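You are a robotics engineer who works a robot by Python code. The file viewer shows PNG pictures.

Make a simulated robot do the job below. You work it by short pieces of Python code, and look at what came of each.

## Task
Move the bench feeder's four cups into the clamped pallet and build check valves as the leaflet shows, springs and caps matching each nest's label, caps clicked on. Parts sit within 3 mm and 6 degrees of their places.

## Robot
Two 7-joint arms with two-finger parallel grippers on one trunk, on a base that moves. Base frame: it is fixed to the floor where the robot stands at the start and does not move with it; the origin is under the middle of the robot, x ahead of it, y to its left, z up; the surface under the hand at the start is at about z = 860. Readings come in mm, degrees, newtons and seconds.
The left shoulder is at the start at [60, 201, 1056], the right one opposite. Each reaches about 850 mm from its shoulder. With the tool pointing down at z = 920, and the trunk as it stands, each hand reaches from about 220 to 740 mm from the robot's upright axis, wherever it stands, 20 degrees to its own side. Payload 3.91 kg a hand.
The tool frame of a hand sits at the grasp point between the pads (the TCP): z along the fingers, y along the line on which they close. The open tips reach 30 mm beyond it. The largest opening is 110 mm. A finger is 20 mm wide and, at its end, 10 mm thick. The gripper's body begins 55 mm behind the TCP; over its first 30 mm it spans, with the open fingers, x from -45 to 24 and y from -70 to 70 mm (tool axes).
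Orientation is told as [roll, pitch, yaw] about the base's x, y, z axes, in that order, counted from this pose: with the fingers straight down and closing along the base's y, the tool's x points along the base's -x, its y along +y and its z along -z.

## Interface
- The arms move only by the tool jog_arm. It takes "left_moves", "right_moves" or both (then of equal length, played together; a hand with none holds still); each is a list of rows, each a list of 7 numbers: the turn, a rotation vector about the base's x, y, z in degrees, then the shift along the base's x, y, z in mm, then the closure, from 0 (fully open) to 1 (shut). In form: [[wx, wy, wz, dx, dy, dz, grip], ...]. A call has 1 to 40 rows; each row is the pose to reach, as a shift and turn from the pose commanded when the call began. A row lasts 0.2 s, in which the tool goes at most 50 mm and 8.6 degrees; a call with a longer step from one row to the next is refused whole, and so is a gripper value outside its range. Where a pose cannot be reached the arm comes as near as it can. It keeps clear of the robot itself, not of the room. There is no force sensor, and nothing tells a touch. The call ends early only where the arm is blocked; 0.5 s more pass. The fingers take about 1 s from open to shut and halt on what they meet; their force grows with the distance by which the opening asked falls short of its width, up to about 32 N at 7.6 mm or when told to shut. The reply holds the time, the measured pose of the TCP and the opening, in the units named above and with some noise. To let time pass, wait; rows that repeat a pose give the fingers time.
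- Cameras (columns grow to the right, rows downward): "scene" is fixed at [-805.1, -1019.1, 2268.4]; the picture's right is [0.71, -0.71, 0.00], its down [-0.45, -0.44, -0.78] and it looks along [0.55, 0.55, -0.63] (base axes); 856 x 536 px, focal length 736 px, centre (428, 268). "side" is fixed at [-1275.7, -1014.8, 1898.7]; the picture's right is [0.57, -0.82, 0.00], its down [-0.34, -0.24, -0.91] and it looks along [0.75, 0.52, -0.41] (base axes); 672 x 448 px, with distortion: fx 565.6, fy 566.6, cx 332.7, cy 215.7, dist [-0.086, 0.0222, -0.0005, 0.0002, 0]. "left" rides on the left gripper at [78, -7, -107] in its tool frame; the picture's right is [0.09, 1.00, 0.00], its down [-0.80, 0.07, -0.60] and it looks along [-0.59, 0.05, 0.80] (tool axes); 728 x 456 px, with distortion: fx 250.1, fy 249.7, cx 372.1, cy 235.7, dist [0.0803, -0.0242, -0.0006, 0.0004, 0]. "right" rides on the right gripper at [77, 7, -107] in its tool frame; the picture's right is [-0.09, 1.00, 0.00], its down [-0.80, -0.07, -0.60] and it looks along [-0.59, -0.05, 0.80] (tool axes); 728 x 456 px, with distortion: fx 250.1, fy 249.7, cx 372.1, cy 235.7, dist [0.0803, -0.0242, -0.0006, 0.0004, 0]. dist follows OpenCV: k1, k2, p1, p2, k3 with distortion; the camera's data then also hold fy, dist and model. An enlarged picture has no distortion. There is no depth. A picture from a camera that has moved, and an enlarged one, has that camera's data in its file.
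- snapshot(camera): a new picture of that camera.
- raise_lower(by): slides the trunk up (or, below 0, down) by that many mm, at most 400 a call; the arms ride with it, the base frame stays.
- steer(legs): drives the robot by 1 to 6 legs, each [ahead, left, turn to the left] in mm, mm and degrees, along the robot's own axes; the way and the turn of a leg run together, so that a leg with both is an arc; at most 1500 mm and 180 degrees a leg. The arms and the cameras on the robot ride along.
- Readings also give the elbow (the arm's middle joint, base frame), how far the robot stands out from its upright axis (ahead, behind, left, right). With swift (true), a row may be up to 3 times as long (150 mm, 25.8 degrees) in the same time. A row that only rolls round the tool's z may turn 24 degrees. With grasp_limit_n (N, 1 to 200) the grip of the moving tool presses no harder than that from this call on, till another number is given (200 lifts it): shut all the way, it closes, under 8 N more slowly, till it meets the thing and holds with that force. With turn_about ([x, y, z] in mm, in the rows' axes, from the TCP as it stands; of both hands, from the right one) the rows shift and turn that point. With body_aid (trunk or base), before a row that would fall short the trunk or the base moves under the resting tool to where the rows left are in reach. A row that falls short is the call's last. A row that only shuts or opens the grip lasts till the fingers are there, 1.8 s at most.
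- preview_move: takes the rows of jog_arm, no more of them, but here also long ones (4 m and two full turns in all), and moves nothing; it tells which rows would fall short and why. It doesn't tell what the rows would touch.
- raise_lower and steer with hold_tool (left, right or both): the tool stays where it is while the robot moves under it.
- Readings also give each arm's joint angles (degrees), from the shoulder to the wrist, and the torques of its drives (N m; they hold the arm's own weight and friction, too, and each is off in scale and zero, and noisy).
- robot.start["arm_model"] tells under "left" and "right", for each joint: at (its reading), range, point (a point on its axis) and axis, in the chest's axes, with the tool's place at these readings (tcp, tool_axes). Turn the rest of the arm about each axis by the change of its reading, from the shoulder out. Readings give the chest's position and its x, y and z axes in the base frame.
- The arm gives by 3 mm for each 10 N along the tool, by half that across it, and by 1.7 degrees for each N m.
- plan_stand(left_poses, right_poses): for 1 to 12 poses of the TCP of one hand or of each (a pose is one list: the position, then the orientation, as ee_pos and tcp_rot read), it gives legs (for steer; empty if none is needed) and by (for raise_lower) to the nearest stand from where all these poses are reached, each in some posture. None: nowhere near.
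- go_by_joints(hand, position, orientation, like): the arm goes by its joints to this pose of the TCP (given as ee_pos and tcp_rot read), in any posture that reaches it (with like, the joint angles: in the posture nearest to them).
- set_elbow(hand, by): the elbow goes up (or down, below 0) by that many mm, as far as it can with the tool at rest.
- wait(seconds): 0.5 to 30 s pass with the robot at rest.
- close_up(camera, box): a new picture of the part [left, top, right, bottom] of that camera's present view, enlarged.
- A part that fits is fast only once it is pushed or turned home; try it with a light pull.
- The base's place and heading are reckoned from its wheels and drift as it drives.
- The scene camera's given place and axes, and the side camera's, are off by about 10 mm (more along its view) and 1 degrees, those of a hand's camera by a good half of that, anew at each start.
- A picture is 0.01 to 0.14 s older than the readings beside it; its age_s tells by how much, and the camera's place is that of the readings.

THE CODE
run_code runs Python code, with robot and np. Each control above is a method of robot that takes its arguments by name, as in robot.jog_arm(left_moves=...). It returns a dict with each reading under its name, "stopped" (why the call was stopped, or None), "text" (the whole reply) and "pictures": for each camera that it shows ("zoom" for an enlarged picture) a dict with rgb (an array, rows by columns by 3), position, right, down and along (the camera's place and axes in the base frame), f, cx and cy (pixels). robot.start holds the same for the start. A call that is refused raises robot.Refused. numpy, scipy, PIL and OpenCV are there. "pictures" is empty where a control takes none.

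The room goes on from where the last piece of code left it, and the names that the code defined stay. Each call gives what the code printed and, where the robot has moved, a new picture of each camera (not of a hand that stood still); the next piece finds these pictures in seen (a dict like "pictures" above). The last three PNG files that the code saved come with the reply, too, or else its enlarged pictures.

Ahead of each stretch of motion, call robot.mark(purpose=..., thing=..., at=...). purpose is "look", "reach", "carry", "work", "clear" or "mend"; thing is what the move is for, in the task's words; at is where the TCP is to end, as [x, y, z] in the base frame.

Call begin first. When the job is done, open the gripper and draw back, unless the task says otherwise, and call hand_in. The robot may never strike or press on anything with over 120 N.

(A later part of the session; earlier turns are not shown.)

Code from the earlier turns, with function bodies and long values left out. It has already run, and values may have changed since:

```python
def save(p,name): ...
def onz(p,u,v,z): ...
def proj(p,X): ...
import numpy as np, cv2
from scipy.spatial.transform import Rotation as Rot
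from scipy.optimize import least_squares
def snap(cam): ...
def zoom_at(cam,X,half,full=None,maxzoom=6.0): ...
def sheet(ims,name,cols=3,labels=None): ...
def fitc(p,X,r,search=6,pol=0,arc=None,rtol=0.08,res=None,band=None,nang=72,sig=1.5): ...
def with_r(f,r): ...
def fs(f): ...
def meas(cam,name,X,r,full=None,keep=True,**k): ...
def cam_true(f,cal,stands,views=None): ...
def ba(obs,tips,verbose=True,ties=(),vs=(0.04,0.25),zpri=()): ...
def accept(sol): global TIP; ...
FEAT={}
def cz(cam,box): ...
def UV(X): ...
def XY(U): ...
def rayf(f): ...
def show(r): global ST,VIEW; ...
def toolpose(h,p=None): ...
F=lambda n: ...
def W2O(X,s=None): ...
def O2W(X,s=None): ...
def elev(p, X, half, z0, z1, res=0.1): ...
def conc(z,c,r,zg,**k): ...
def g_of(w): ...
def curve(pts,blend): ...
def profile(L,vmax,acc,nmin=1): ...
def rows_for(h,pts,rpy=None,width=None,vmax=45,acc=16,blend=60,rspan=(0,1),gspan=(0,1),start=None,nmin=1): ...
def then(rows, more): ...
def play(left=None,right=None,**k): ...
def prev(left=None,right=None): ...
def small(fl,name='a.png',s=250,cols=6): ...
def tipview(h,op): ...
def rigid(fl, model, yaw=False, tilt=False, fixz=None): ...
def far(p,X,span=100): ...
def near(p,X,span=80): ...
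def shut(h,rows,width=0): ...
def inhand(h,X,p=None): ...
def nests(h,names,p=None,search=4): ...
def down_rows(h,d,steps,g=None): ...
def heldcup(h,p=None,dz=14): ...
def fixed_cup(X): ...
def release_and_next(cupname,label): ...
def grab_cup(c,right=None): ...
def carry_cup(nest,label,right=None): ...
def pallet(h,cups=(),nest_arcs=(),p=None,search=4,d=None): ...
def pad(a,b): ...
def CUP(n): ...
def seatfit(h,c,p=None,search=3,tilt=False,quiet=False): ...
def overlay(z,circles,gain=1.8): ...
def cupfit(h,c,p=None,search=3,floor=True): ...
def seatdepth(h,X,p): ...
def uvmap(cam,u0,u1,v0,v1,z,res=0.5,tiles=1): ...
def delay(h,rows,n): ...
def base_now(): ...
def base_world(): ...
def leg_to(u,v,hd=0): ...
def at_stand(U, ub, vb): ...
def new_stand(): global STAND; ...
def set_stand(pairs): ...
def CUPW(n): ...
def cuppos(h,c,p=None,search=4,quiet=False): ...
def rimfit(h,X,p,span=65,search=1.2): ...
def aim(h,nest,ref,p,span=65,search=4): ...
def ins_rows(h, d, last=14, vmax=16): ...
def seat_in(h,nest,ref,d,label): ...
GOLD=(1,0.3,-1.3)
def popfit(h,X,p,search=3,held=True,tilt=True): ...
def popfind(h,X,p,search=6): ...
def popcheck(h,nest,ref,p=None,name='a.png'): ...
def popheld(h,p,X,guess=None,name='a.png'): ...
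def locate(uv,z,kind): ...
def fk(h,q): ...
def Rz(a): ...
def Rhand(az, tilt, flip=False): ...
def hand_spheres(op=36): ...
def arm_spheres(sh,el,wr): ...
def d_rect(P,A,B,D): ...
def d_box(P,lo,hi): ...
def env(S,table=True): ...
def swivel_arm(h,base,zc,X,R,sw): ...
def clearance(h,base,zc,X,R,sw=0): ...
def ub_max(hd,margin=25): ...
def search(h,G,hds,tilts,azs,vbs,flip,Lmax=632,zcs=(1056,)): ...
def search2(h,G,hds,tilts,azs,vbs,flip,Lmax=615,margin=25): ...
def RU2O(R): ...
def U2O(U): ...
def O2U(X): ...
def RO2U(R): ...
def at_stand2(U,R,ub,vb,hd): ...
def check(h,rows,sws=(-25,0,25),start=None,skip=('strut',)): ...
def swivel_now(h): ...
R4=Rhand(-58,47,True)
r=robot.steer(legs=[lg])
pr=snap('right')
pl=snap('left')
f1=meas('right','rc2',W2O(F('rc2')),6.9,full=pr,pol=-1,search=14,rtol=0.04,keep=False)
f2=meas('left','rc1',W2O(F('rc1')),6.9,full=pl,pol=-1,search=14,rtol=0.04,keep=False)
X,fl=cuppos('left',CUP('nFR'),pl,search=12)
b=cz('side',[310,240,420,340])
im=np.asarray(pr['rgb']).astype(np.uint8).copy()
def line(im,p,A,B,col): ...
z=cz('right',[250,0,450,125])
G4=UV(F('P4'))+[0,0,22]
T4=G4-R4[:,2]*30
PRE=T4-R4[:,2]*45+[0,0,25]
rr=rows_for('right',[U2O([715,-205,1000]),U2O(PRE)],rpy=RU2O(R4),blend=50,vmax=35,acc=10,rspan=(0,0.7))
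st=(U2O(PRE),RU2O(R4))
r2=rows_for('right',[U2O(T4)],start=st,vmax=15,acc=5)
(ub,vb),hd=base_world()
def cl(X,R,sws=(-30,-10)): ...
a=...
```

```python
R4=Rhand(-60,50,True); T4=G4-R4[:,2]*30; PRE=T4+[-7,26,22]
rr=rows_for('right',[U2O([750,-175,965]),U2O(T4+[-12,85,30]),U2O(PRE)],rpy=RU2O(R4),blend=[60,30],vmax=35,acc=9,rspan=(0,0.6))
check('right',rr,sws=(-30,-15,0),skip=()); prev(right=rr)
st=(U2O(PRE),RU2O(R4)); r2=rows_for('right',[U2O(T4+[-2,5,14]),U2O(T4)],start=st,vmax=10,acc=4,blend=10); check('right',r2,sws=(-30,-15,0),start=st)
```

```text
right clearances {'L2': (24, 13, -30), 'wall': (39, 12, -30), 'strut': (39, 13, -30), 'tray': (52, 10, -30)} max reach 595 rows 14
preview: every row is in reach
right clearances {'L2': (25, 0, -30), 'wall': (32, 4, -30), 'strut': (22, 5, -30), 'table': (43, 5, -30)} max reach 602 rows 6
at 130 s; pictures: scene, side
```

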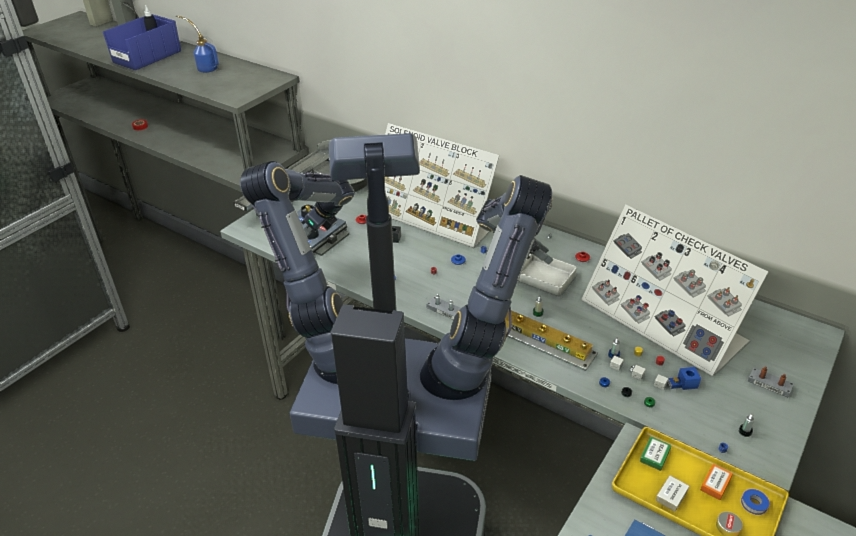

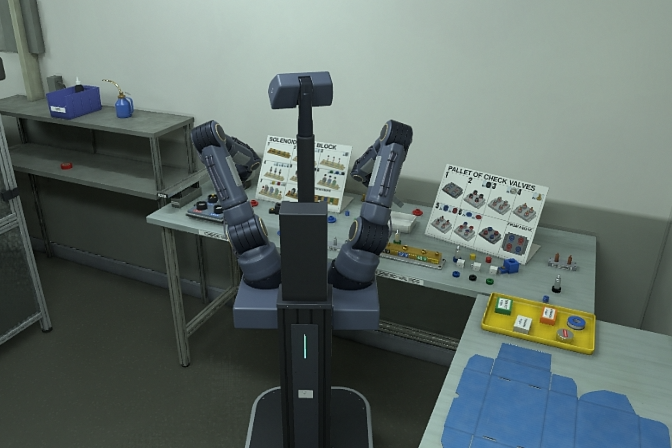

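```python
robot.mark(purpose='reach',thing='poppet behind the leaflet',at=U2O(T4).tolist())
r=play(right=rr); print('swivel',swivel_now('right'))
p=snap('right'); t,Rt=toolpose('right',p); print(O2U(t),PRE)
pp,f=popfind('right',W2O(F('P4')),p,search=9); print(O2U(pp))
sheet([f['vis'],cz('scene',[540,170,683,260])['rgb']],'a.png',2)
```

```text
t=133.8 stopped=None base [-3.2, -37.4, 34.0] chestz 1055.6
  left [176.3, 499.4, 1024.9] [0.0, 35.0, -74.1] open 35.4 q [8.3, 16.4, 12.9, 109.9, -66.9, 65.8, -69.5]
  right [840.1, -160.7, 926.4] [0.1, 49.7, 130.6] open 35.5 q [17.9, 58.2, -5.4, 50.7, -72.4, 58.2, -82.3]
swivel -14.225530187702955
[ 795.7 -308.6  925. ] [ 795.5 -310.9  927. ]
poppet C=[875.58, -207.54, 863.7] r=12.85 rms=0.06 n=59 [ 875.8 -207.8  863. ] in tool [-8.7  5.8 85.5]
[ 820.5 -363.   863. ]
at 134 s; pictures: scene, right, side, a.png
```

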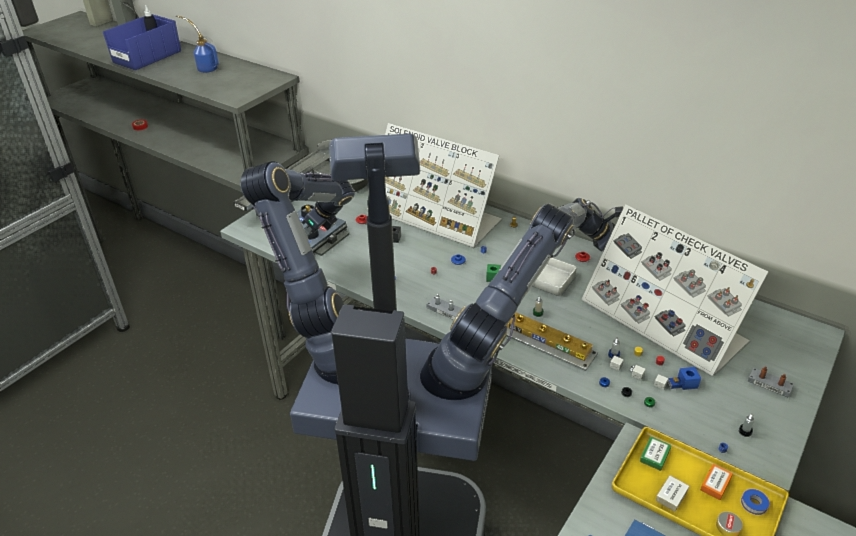

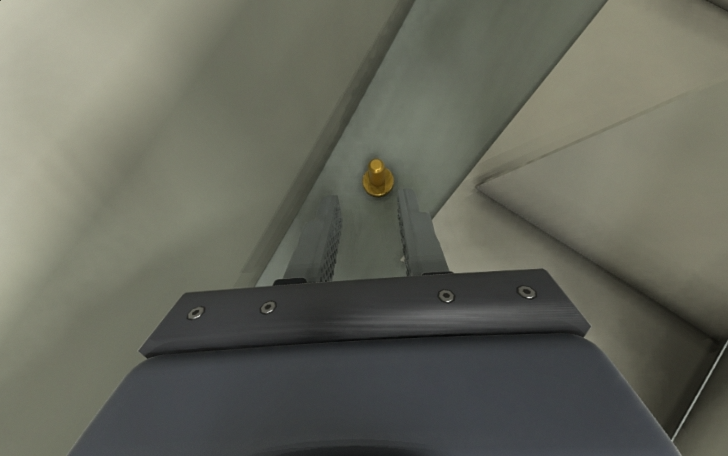

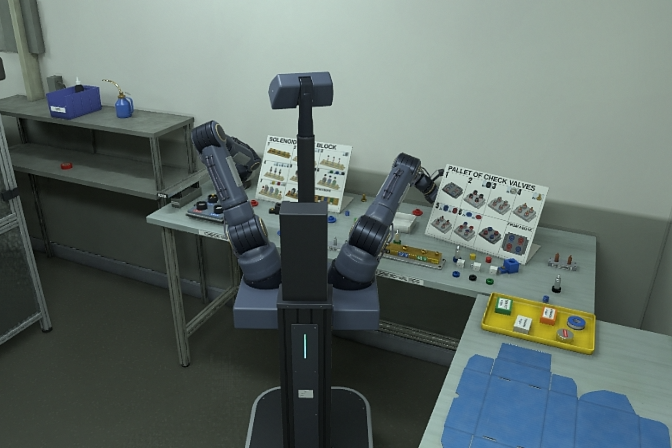

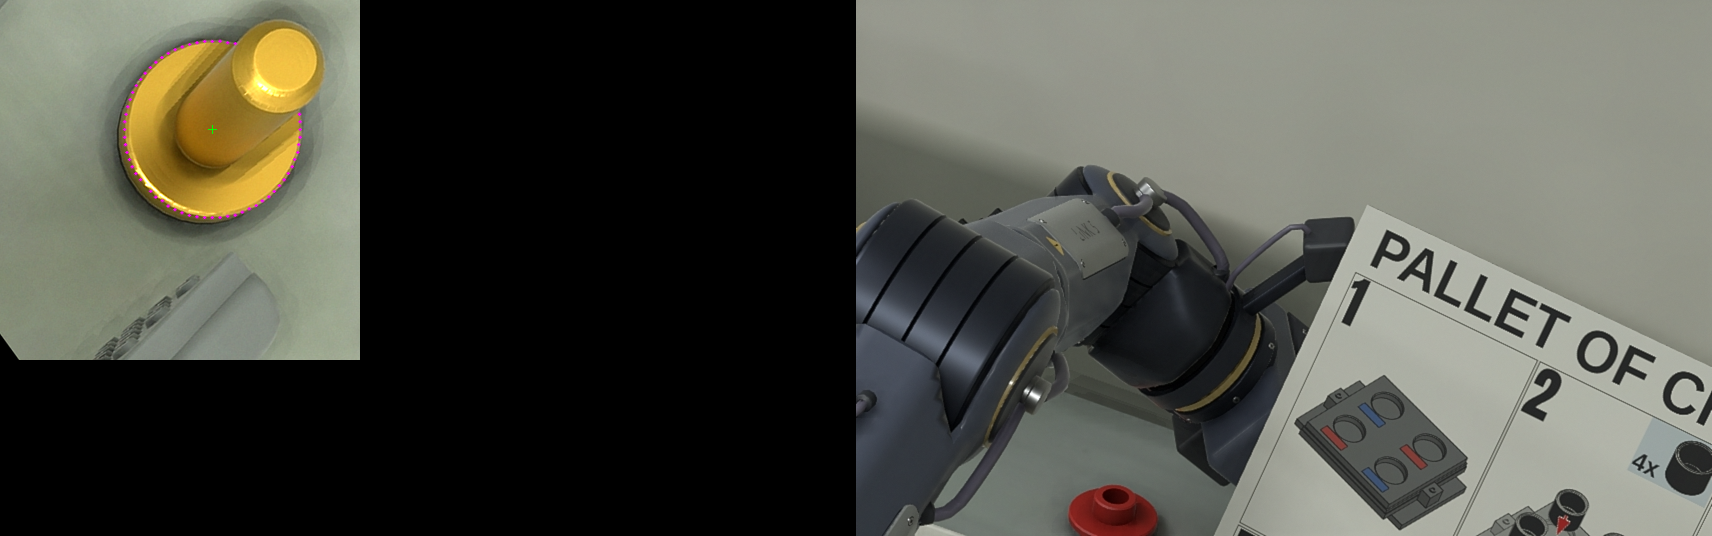

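```python
print('bench back edge',O2U(onz(p,415,0,858)),O2U(onz(p,258,283,858)),'strut foot',O2U(onz(p,477,187,861)),'base edge',O2U(onz(p,605,0,861)),O2U(onz(p,433,218,861)))
FEAT['P4'][:3]=O2W(pp)
AT=np.array([-6.5,0,29.])
T=pp+[0,0,17]-Rt@AT; print(T-t)
r2=rows_for('right',[T+(t-T)*[0.2,0.2,0]+[0,0,13],T],vmax=10,acc=4,blend=12); check('right',r2,sws=(-20,-10)); prev(right=r2)
for m in r2: print(np.round(Rt.T@(pp+[0,0,26.5]-(t+np.array(m[3:6]))),1).tolist(),end=' ')
```

```text
bench back edge [ 870.9 -544.1  858. ] [ 869.7 -246.6  858. ] strut foot [ 746.7 -391.   861. ] base edge [ 716.  -592.1  861. ] [ 767.2 -353.2  861. ]
[ 22.8 -35.3 -21.2]
right clearances {'L2': (26, 0, -20), 'wall': (23, 5, -20), 'strut': (25, 5, -20), 'table': (42, 6, -20)} max reach 612 rows 7
preview: every row is in reach
[10.2, 5.4, 65.7] [7.2, 4.5, 59.6] [2.9, 3.2, 51.0] [-0.8, 1.9, 42.0] [-1.6, 0.8, 32.3] [-0.1, 0.2, 25.7] [0.7, -0.0, 22.9]
at 134 s; pictures: scene, side
```

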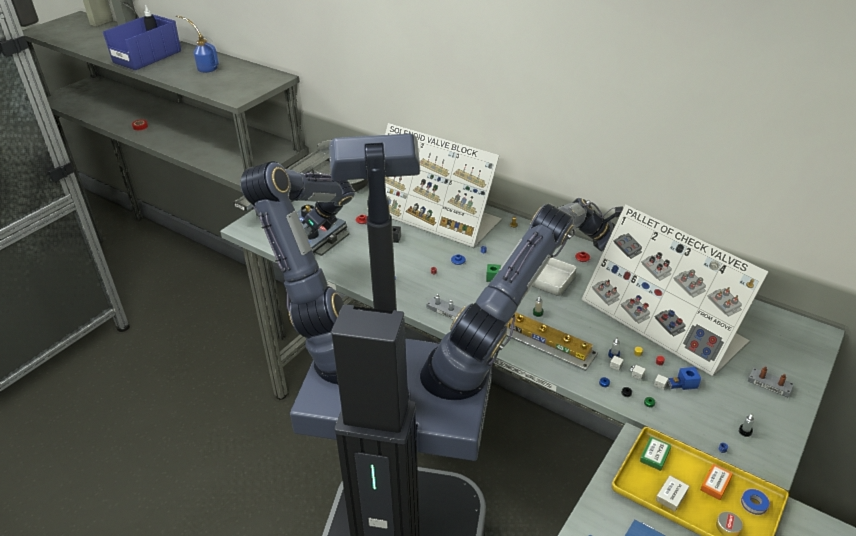

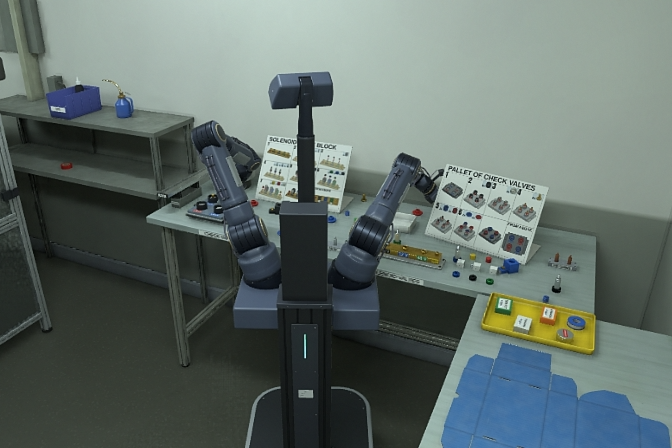

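```python
r=play(right=r2)
p=snap('right'); t,Rt=toolpose('right',p); z=zoom_at('right',pp+[0,0,12],22,p)
f=fitc(z,pp+[0,0,24.3],5.9,pol=GOLD,search=3,rtol=0.03); f1=fitc(z,pp,12.9,pol=GOLD,search=3,rtol=0.02)
print(fs(f),fs(f1)); c=with_r(f1,12.9); A=inhand('right',c+[0,0,17],p); print('A in tool',A,'stem',inhand('right',f['C'],p))
save(z,'a.png'); small([f,f1],'b.png')
if abs(A[1])<1.2 and np.linalg.norm(A-AT)<2.5: r=play(right=[[0,0,0,0,0,0,1]]); save(zoom_at('right',pp+[0,0,12],22),'a.png')
```

```text
t=135.5 stopped=None base [-3.2, -37.4, 34.0] chestz 1055.6
  left [176.4, 499.3, 1025.0] [0.0, 35.0, -74.1] open 35.4 q [8.3, 16.4, 12.9, 109.9, -66.9, 65.8, -69.5]
  right [862.4, -196.3, 903.6] [0.1, 49.7, 130.6] open 35.5 q [22.5, 62.2, -5.1, 43.6, -71.1, 55.3, -86.9]
C=[876.37, -210.29, 887.3] r=6.01 rms=0.03 n=51 C=[876.43, -210.33, 863.0] r=12.93 rms=0.06 n=61
A in tool [-7.2 -0.  29.7] stem [-1.9 -0.1 25.3]
t=136.5 stopped=None base [-3.2, -37.4, 34.0] chestz 1055.6
  left [176.4, 499.3, 1024.9] [0.0, 35.0, -74.1] open 35.4 q [8.3, 16.4, 12.9, 109.9, -66.9, 65.8, -69.5]
  right [862.1, -196.1, 903.4] [0.1, 49.6, 130.7] open 10.5 q [22.5, 62.2, -5.1, 43.7, -71.1, 55.4, -86.9]
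at 137 s; pictures: scene, right, side, b.png, a.png
```

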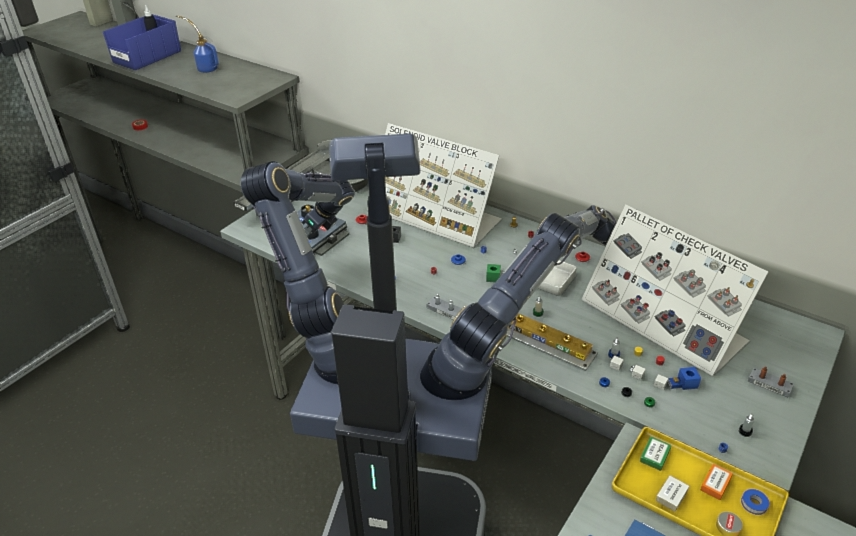

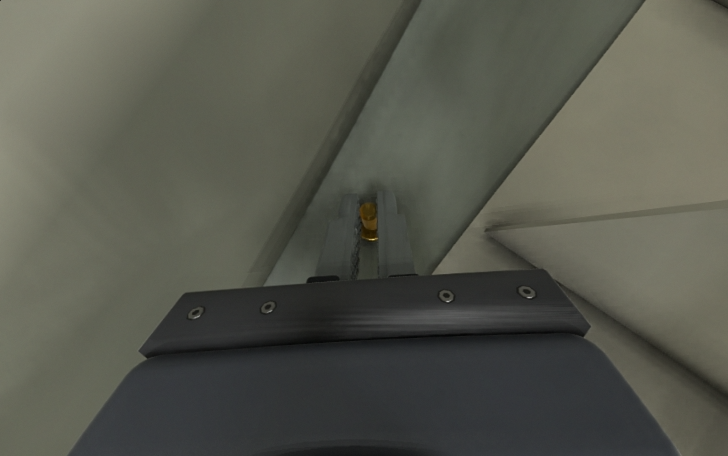

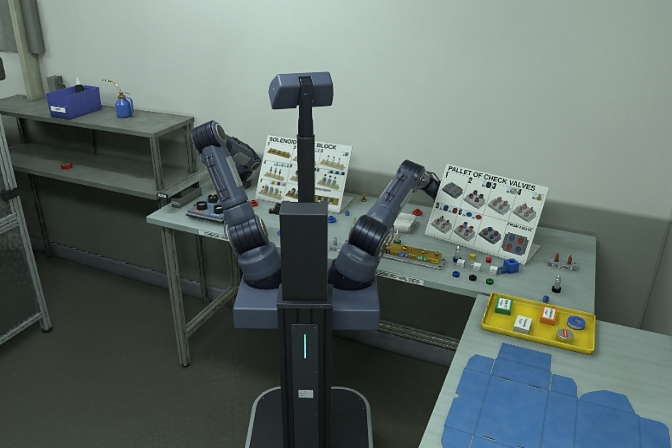

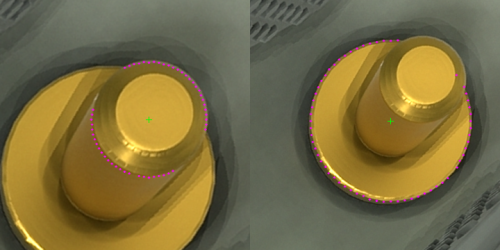

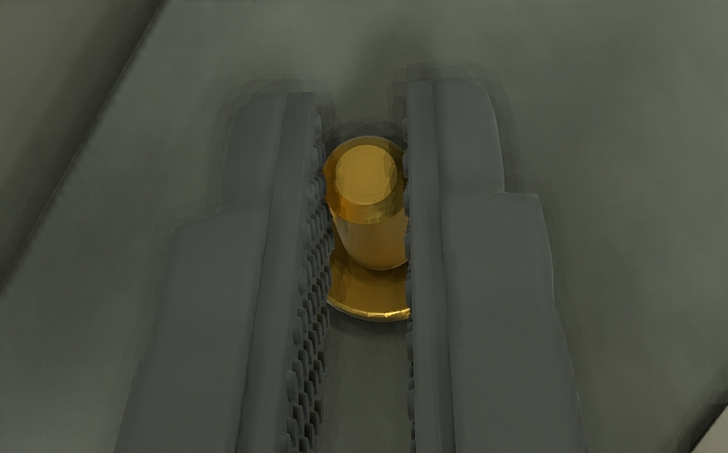

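```python
REF4=zoom_at('right',pp+[0,0,12],22); p=snap('right'); t,Rt=toolpose('right',p)
POP={'right':dict(disc=inhand('right',c,p),up=Rt.T@[0,0,1.])}
def ik(h,X,R,sw,q0):
    def res(q):
        t,Rq,pts,ax=fk(h,q); sh,el,wr=pts[1],pts[3],pts[5]; e=(wr-sh)/np.linalg.norm(wr-sh); up=np.array([0,0,1.])-e*e[2]; up/=np.linalg.norm(up); sd=np.cross(up,e)
        return np.r_[t-X,Rot.from_matrix(Rq@R.T).as_rotvec(degrees=True)*3,0.5*(np.degrees(np.arctan2((el-sh)@sd,(el-sh)@up))-sw)]
    o=least_squares(res,q0); return o.x,np.abs(o.fun).max()
def ik_u(h,base,U,R,sw=None,q0=None):
    M=Rz(-base[2]); X=M@(np.array(U,float)-[base[0],base[1],1056]); q,e=ik(h,X,M@R,(20 if h=='left' else -20) if sw is None else sw,ST[h+'_joint angles'] if q0 is None else q0)
    pts=fk(h,q)[2]; W=lambda P:np.round(Rz(base[2])@P+[base[0],base[1],1056]).astype(int).tolist()
    return np.round(q).astype(int).tolist(),round(e,1),'elbow',W(pts[3]),'wrist',W(pts[5])
for nest in('nFR',):
  for vb in(330,430):
    for az in(0,20,40):
        R=Rhand(az,50,True); U=UV(CUPW(nest))+[0,0,8]-R@AT; print('R',nest,vb,az,ik_u('right',(-15,vb,0),U,R))
for vb in(330,430):
    for az in(20,50,70):
        R=Rhand(az,35,True); U=UV(CUPW('nFL'))+[0,0,8]-R@AT; print('L',vb,az,ik_u('left',(-15,vb,0),U,R))
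for S in[(-30,-165,-22),(-15,-180,-12),(5,-200,0),(-40,-130,-35)]:
    for az,tl in((50,35),(45,42),(40,48)):
        R=Rhand(az,tl,True); U=UV(F('P3'))+[0,0,17]-R@AT; c_,L=clearance('left',S,1056,U,R,15); print('P3',S,az,tl,int(L),{k:int(v) for k,v in c_.items() if v<50},ik_u('left',S,U,R)[0])
```

```text
R nFR 330 0 ([-61, 65, 14, 88, -84, 66, -57], np.float64(0.0), 'elbow', [193, 332, 1281], 'wrist', [191, 571, 1080])
R nFR 330 20 ([-56, 59, 14, 101, -99, 50, -59], np.float64(0.0), 'elbow', [204, 293, 1303], 'wrist', [201, 511, 1080])
R nFR 330 40 ([-50, 54, 12, 108, -119, 34, -59], np.float64(0.0), 'elbow', [219, 254, 1316], 'wrist', [232, 458, 1080])
R nFR 430 0 ([-54, 54, 14, 110, -91, 63, -47], np.float64(0.0), 'elbow', [204, 370, 1318], 'wrist', [191, 571, 1080])
R nFR 430 20 ([-49, 48, 13, 120, -111, 49, -48], np.float64(0.0), 'elbow', [210, 329, 1333], 'wrist', [201, 511, 1080])
R nFR 430 40 ([-41, 43, 10, 126, -137, 34, -45], np.float64(0.0), 'elbow', [218, 286, 1340], 'wrist', [232, 458, 1080])
L 330 20 ([15, 4, -1, 139, -107, 18, -81], np.float64(0.0), 'elbow', [64, 651, 1372], 'wrist', [245, 615, 1120])
L 330 50 ([-2, 12, -3, 135, -89, 42, -60], np.float64(0.0), 'elbow', [113, 642, 1368], 'wrist', [283, 560, 1120])
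L 330 70 ([-4, 18, -2, 128, -76, 55, -50], np.float64(0.0), 'elbow', [148, 633, 1361], 'wrist', [322, 538, 1120])
L 430 20 ([-14, 11, -3, 142, -98, 33, -66], np.float64(0.0), 'elbow', [105, 730, 1374], 'wrist', [245, 615, 1120])
L 430 50 ([-19, 21, 2, 134, -78, 53, -49], np.float64(0.0), 'elbow', [157, 703, 1367], 'wrist', [283, 560, 1120])
L 430 70 ([-20, 27, 2, 125, -66, 63, -40], np.float64(0.0), 'elbow', [186, 687, 1358], 'wrist', [322, 538, 1120])
P3 (-30, -165, -22) 50 35 628 {'L1': 41, 'wall': 32, 'table': 49} [19, 67, 1, 29, -54, 61, -111]
P3 (-30, -165, -22) 45 42 604 {'L1': 40, 'wall': 38, 'table': 46} [19, 63, 1, 43, -66, 52, -101]
P3 (-30, -165, -22) 40 48 581 {'L1': 37, 'wall': 40, 'table': 43} [19, 60, 1, 53, -79, 45, -92]
P3 (-15, -180, -12) 50 35 644 {'L1': 41, 'wall': 32, 'table': 49} [9, 78, 0, 15, -51, 66, -117]
P3 (-15, -180, -12) 45 42 620 {'L1': 40, 'wall': 38, 'table': 46} [9, 70, 0, 35, -63, 54, -106]
P3 (-15, -180, -12) 40 48 597 {'L1': 37, 'wall': 40, 'table': 43} [9, 66, 0, 46, -76, 46, -96]
P3 (5, -200, 0) 50 35 664 {'L1': 41, 'wall': 32, 'table': 49} [-2, 89, 44, 0, -92, 68, -124]
P3 (5, -200, 0) 45 42 640 {'L1': 40, 'wall': 38, 'table': 46} [-2, 81, 0, 20, -58, 58, -115]
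P3 (5, -200, 0) 40 48 618 {'L1': 37, 'wall': 40, 'table': 43} [-2, 75, 0, 36, -71, 48, -103]
P3 (-40, -130, -35) 50 35 605 {'L1': 41, 'wall': 32, 'table': 49} [32, 57, 3, 43, -57, 57, -104]
P3 (-40, -130, -35) 45 42 580 {'L1': 40, 'wall': 38, 'table': 46} [32, 54, 4, 53, -70, 50, -95]
P3 (-40, -130, -35) 40 48 558 {'L1': 37, 'wall': 40, 'table': 43} [33, 52, 4, 62, -84, 45, -85]
at 137 s; pictures: 568_zoom.png
```

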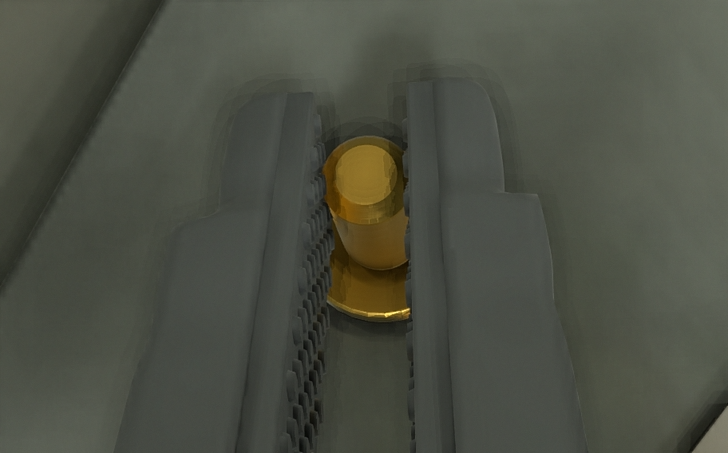

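```python
t,Rt=toolpose('right'); T4=O2U(t); (ub,vb),hd=base_world()
END=np.r_[np.array([ub,vb])+Rz(hd)[:2,:2]@[420,-130],1020]
rr=rows_for('right',[U2O(T4+[-3,6,24]),U2O(T4+[-18,105,36]),U2O([740,-165,990]),U2O(END)],rpy=RU2O(Rhand(hd,50,True)),blend=[16,30,60],vmax=36,acc=7,rspan=(0.42,1))
check('right',rr,sws=(-25,-15,-5),skip=()); prev(right=rr)
S3=(-28,-165,-22); lg=leg_to(*S3); print(lg)
```

```text
right clearances {'L2': (28, 3, -25), 'wall': (24, 0, -25), 'strut': (23, 0, -25), 'tray': (58, 5, -25), 'table': (48, 0, -25)} max reach 611 rows 22
preview: every row is in reach
[-18.289226310888107, -135.49137744283584, -45.327240878612315]
at 137 s; pictures: scene, side
```

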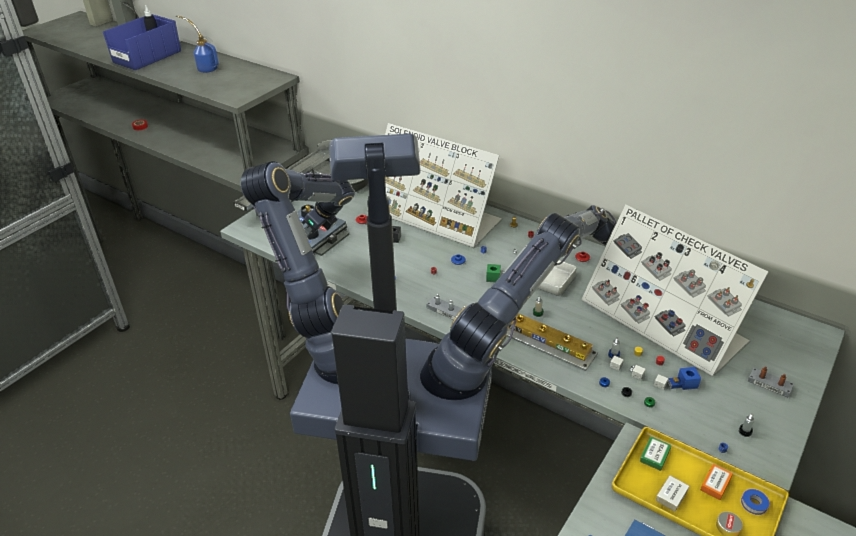

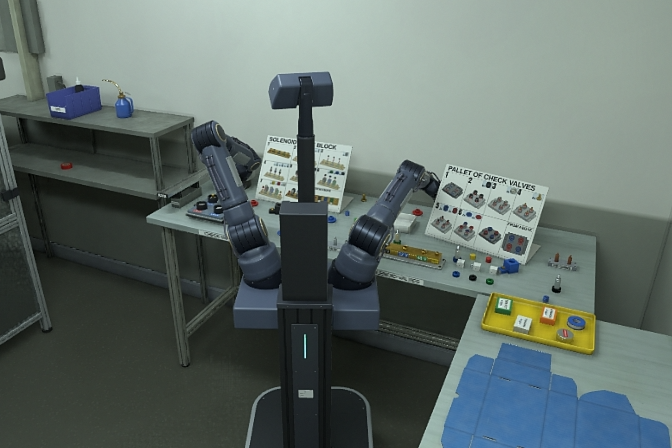

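```python
robot.mark(purpose='carry',thing='third poppet out from behind the leaflet',at=U2O(END).tolist())
r=play(right=rr)
assert 9<r['right_opening']<12.5
R3=Rhand(45,44,True); T3=UV(F('P3'))+[0,0,17]-R3@AT
robot.mark(purpose='reach',thing='fourth poppet at the back of the bench',at=XY(T3).tolist())
r=robot.steer(legs=[leg_to(*S3)]); show(r); new_stand(); print(base_world())
p=snap('right'); t,Rt=toolpose('right',p)
sheet([REF4['rgb'],zoom_at('right',t+Rt@POP['right']['disc']+[0,0,12],22,p)['rgb']],'a.png',2)
```

```text
t=141.4 stopped=None base [-3.2, -37.4, 34.0] chestz 1056.6
  left [176.0, 499.8, 1024.7] [0.0, 35.0, -74.1] open 35.4 q [8.3, 16.7, 12.8, 109.8, -67.0, 65.7, -69.4]
  right [416.8, 90.3, 1018.6] [-0.1, 50.1, -146.2] open 10.5 q [-18.0, 11.0, 10.1, 138.7, -109.2, 37.4, -63.2]
t=143.9 stopped=None base [6.7, -173.4, -11.8] chestz 1057.2
  left [515.3, 78.5, 1025.3] [0.1, 34.9, -119.8] open 35.4 q [8.3, 16.7, 12.8, 109.8, -67.0, 65.7, -69.4]
  right [387.8, -379.5, 1019.2] [-0.1, 50.2, 167.9] open 10.5 q [-18.1, 11.0, 10.1, 138.7, -109.0, 37.6, -63.3]
(array([ -27.2, -168.3]), np.float64(-22.472759121387686))
at 144 s; pictures: scene, right, left, side, a.png
```

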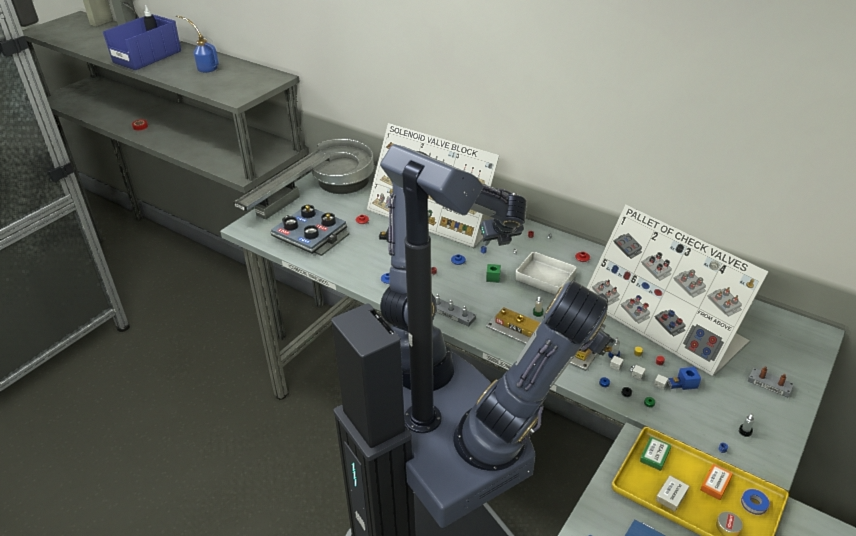

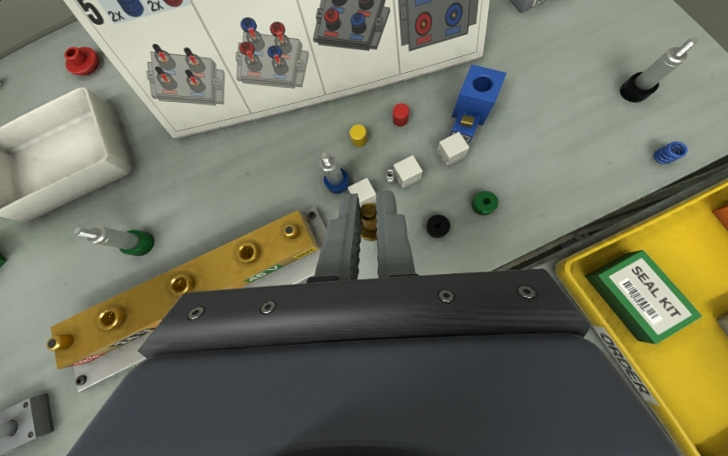

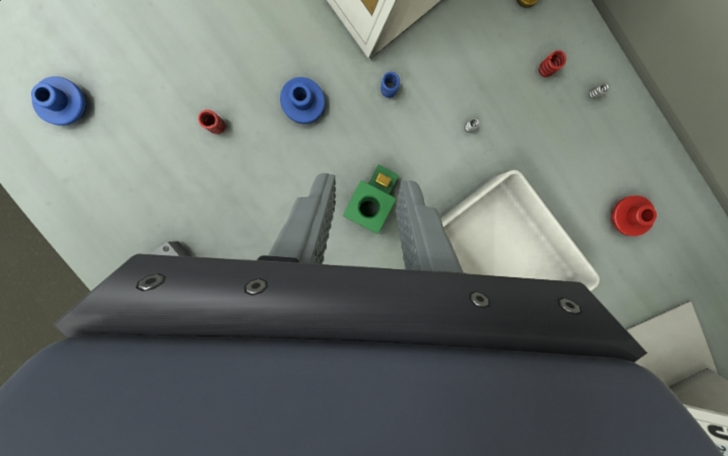

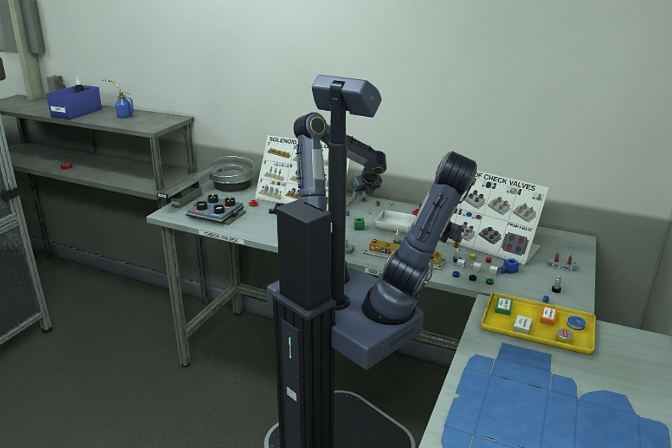

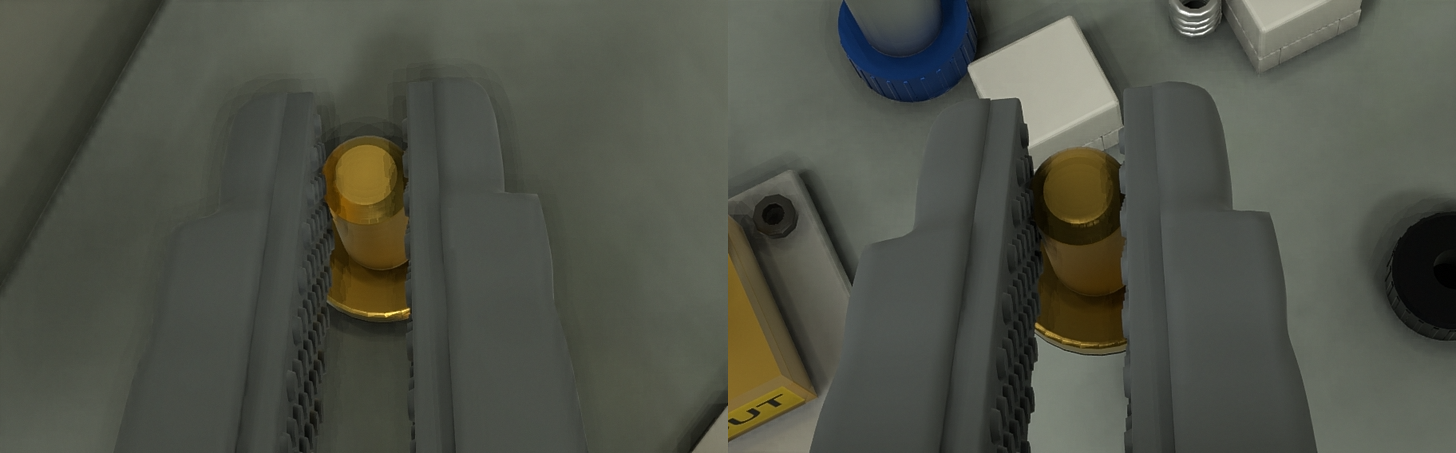

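```python
pl=snap('left'); prs=[]; fl=[]
for n in('bc2','rc2','bc1'):
    f=meas('left',n,W2O(F(n)),6.9,full=pl,pol=-1,search=12,rtol=0.04,keep=False); print(n,fs(f)); prs.append((f['C'],F(n))); fl.append(f)
set_stand(prs)
PRE=T3+[-20,-22,24]
ll=rows_for('left',[U2O([715,-20,975]),U2O(PRE)],rpy=RU2O(R3),blend=50,vmax=36,acc=9,rspan=(0,0.7))
check('left',ll,sws=(5,15,30)); prev(left=ll)
st=(U2O(PRE),RU2O(R3)); r2=rows_for('left',[U2O(T3)],start=st,vmax=10,acc=4); check('left',r2,sws=(5,15,30),start=st)
small(fl)
```

```text
bc2 C=[518.55, 222.64, 878.9] r=6.90 rms=0.03 n=72
rc2 C=[797.92, -46.88, 878.9] r=6.94 rms=0.04 n=72
bc1 C=[305.41, 311.64, 878.9] r=6.87 rms=0.04 n=72
stand 7 [-5.73, 5.64, 0.35] res [-0.3, 0.3, 0.2, -0.4, 0.1, 0.1, 0.6] base uv (array([ -27.3, -167.4]), np.float64(-22.246515308305703))
left clearances {'L1': (53, 11, 5), 'wall': (59, 11, 5)} max reach 578 rows 12
preview: every row is in reach
left clearances {'L1': (41, 4, 5), 'wall': (39, 5, 5), 'table': (45, 5, 5)} max reach 597 rows 6
at 144 s; pictures: scene, side, a.png
```

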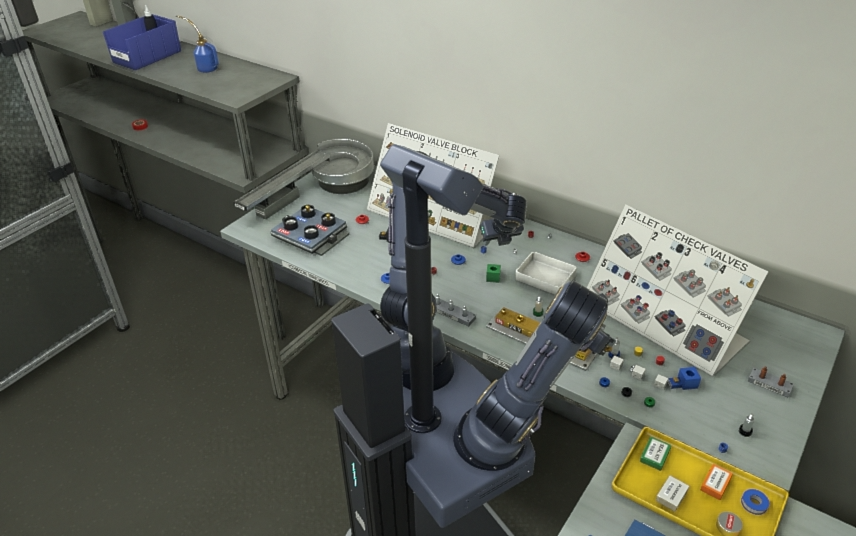

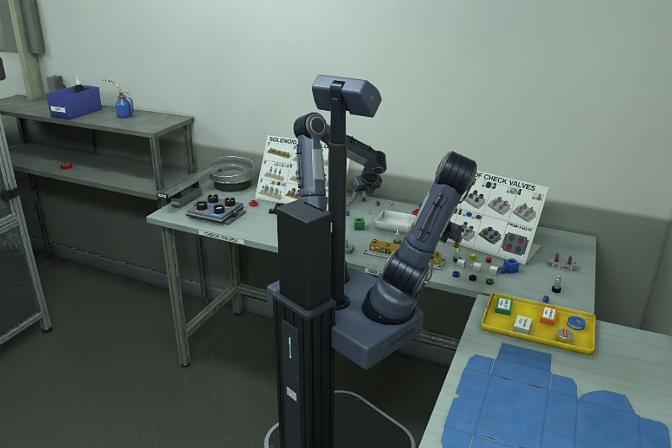

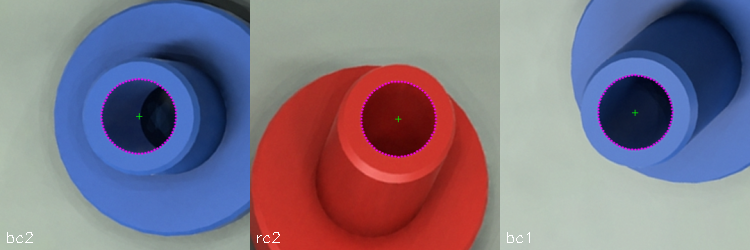

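```python
r=play(left=ll)
p=snap('left'); t,Rt=toolpose('left',p)
pp,f=popfind('left',W2O(F('P3')),p,search=7); print(O2U(pp))
assert abs(pp[2]-863.5)<2.5 and f['rms']<0.12
T=pp+[0,0,16.5]-Rt@AT
r2=rows_for('left',[T+(t-T)*[0.2,0.2,0]+[0,0,12],T],vmax=10,acc=4,blend=12); check('left',r2,sws=(10,20))
r=play(left=r2)
p=snap('left'); t,Rt=toolpose('left',p); z=zoom_at('left',pp+[0,0,12],22,p)
f1=fitc(z,pp,12.9,pol=GOLD,search=3,rtol=0.02); c=with_r(f1,12.9); A=inhand('left',c+[0,0,17],p); print(fs(f1),'A in tool',A)
POP['left']=dict(disc=inhand('left',c,p),up=Rt.T@[0,0,1.])
if abs(A[1])<1.2 and np.linalg.norm(A-AT)<2.5: r=play(left=[[0,0,0,0,0,0,1]])
REF3=zoom_at('left',pp+[0,0,12],22); sheet([f1['vis'],REF3['rgb']],'a.png',2)
```

```text
t=146.8 stopped=None base [6.8, -173.3, -11.8] chestz 1056.8
  left [759.7, 183.9, 930.2] [-0.2, 43.9, -124.6] open 35.4 q [18.9, 54.9, 7.2, 57.2, -77.8, 54.5, -90.2]
  right [387.8, -379.2, 1019.3] [-0.1, 50.2, 167.9] open 10.5 q [-18.2, 10.9, 10.1, 138.8, -109.0, 37.7, -63.1]
poppet C=[786.79, 224.16, 863.7] r=12.89 rms=0.06 n=60 [786.8 224.2 863.5] in tool [-11.6   0.9  80.3]
[812.   82.2 863.5]
left clearances {'L1': (39, 4, 10), 'wall': (38, 6, 10), 'table': (45, 6, 10)} max reach 598 rows 7
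t=148.5 stopped=None base [6.8, -173.3, -11.8] chestz 1056.8
  left [778.8, 212.2, 905.8] [-0.1, 43.9, -124.6] open 35.4 q [21.5, 60.5, 7.4, 48.4, -76.4, 52.6, -95.2]
  right [387.9, -379.2, 1019.3] [-0.1, 50.2, 167.9] open 10.5 q [-18.2, 10.9, 10.1, 138.8, -109.0, 37.7, -63.1]
C=[787.45, 224.62, 863.52] r=12.88 rms=0.05 n=66 A in tool [-7.  -0.6 28.2]
t=149.3 stopped=None base [6.8, -173.3, -11.8] chestz 1056.8
  left [778.6, 211.5, 906.3] [-0.2, 43.9, -124.6] open 10.9 q [21.4, 60.5, 7.4, 48.5, -76.4, 52.7, -95.1]
  right [387.9, -379.2, 1019.3] [-0.1, 50.2, 167.9] open 10.5 q [-18.2, 10.9, 10.1, 138.8, -109.0, 37.7, -63.1]
at 149 s; pictures: scene, left, side, a.png
```

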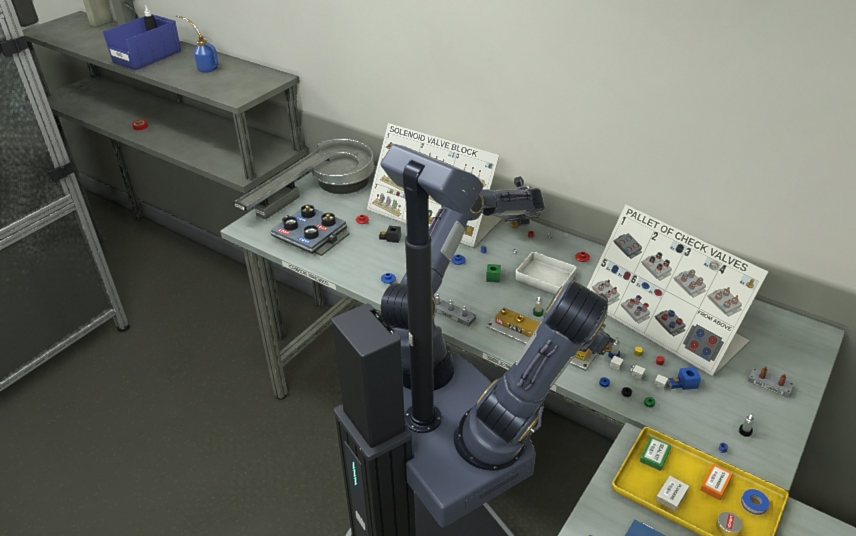

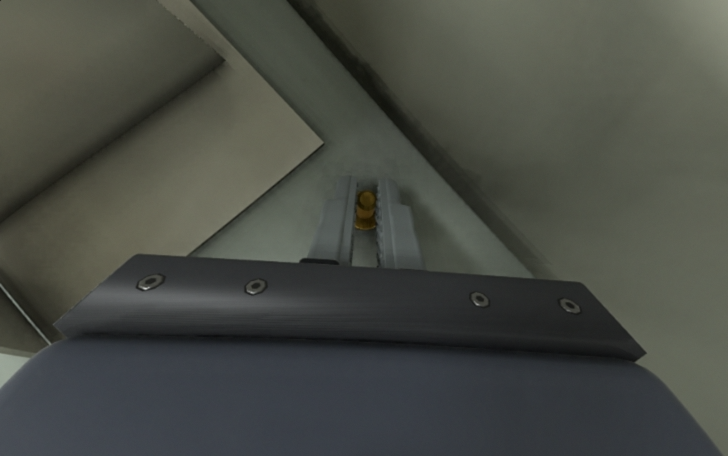

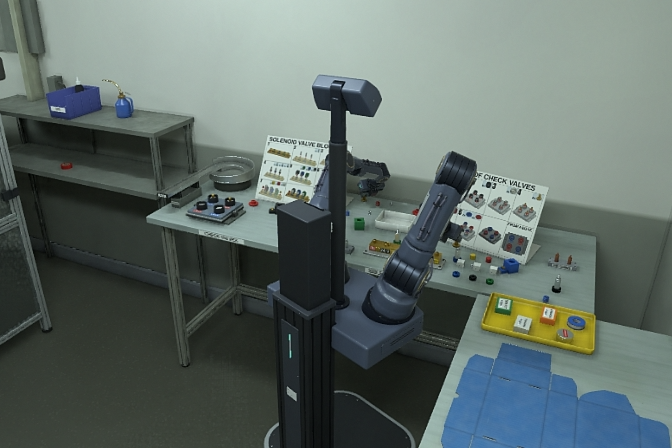

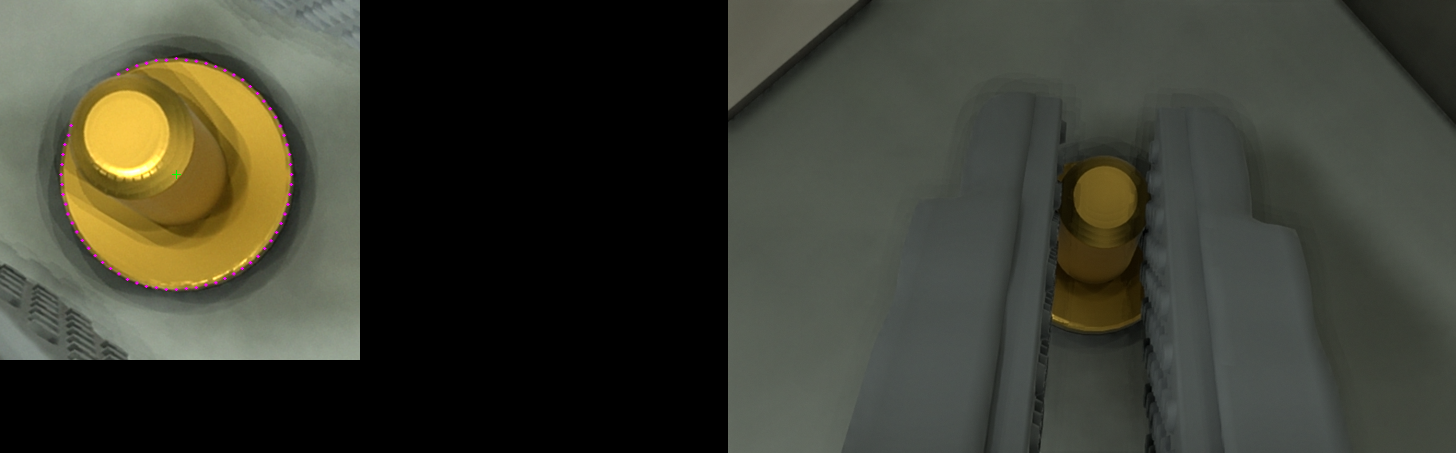

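```python
for h in POP: POP[h]['disc'][1]=0
t,Rt=toolpose('left'); T3=O2U(t); SW=(-15,350,0)
RL=Rhand(48,44,True); UL=UV(CUPW('nFL'))+[0,0,47]-RL@POP['left']['disc']; print(UL)
PL,RLo=at_stand2(UL,RL,*SW); print(O2U(PL))
ll=rows_for('left',[U2O(T3+[-5,-6,30]),U2O([725,-15,985]),PL],rpy=RLo,blend=[20,60],vmax=38,acc=8,rspan=(0.4,1))
check('left',ll,sws=(5,15,30)); prev(left=ll)
robot.mark(purpose='carry',thing='third and fourth poppets to the pallet',at=XY(UL-[0,0,55]).tolist())
r=play(left=ll); assert 9<r['left_opening']<12.5
(u0,v0),h0=base_world()
lg1=leg_to(-26,v0+90,0); lg2=[SW[0]+26,SW[1]-v0-90,0]; print(lg1,lg2)
r=robot.steer(legs=[lg1,lg2]); show(r); new_stand(); print(base_world())
```

```text
[ 356.   647.9 1005.6]
[ 428.9  -32.  1005.6]
left clearances {'L1': (39, 1, 5), 'wall': (38, 0, 5), 'table': (50, 0, 5)} max reach 598 rows 16
preview: every row is in reach
t=152.9 stopped=None base [6.8, -173.3, -11.8] chestz 1057.5
  left [430.0, 40.2, 1006.5] [-0.3, 44.1, -144.3] open 10.8 q [0.1, 5.2, 12.8, 137.9, -86.2, 55.9, -59.2]
  right [387.7, -379.6, 1019.3] [-0.1, 50.2, 167.9] open 10.5 q [-18.1, 11.1, 10.1, 138.6, -109.1, 37.6, -63.2]
[-16.263527830095097, 89.10414354998181, 22.246515308305703] [11, np.float64(427.32177513176373), 0]
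t=156.7 stopped=None base [-72.2, 345.4, 10.3] chestz 1056.9
  left [238.5, 699.5, 1006.5] [-0.2, 44.0, -121.8] open 10.8 q [0.1, 5.4, 12.9, 137.8, -86.2, 56.0, -59.1]
  right [359.6, 292.9, 1018.9] [-0.1, 50.1, -169.9] open 10.5 q [-18.0, 11.0, 10.0, 138.7, -109.1, 37.5, -63.2]
(array([-10.9, 357.1]), np.float64(-0.14651530830570003))
at 157 s; pictures: scene, right, left, side
```

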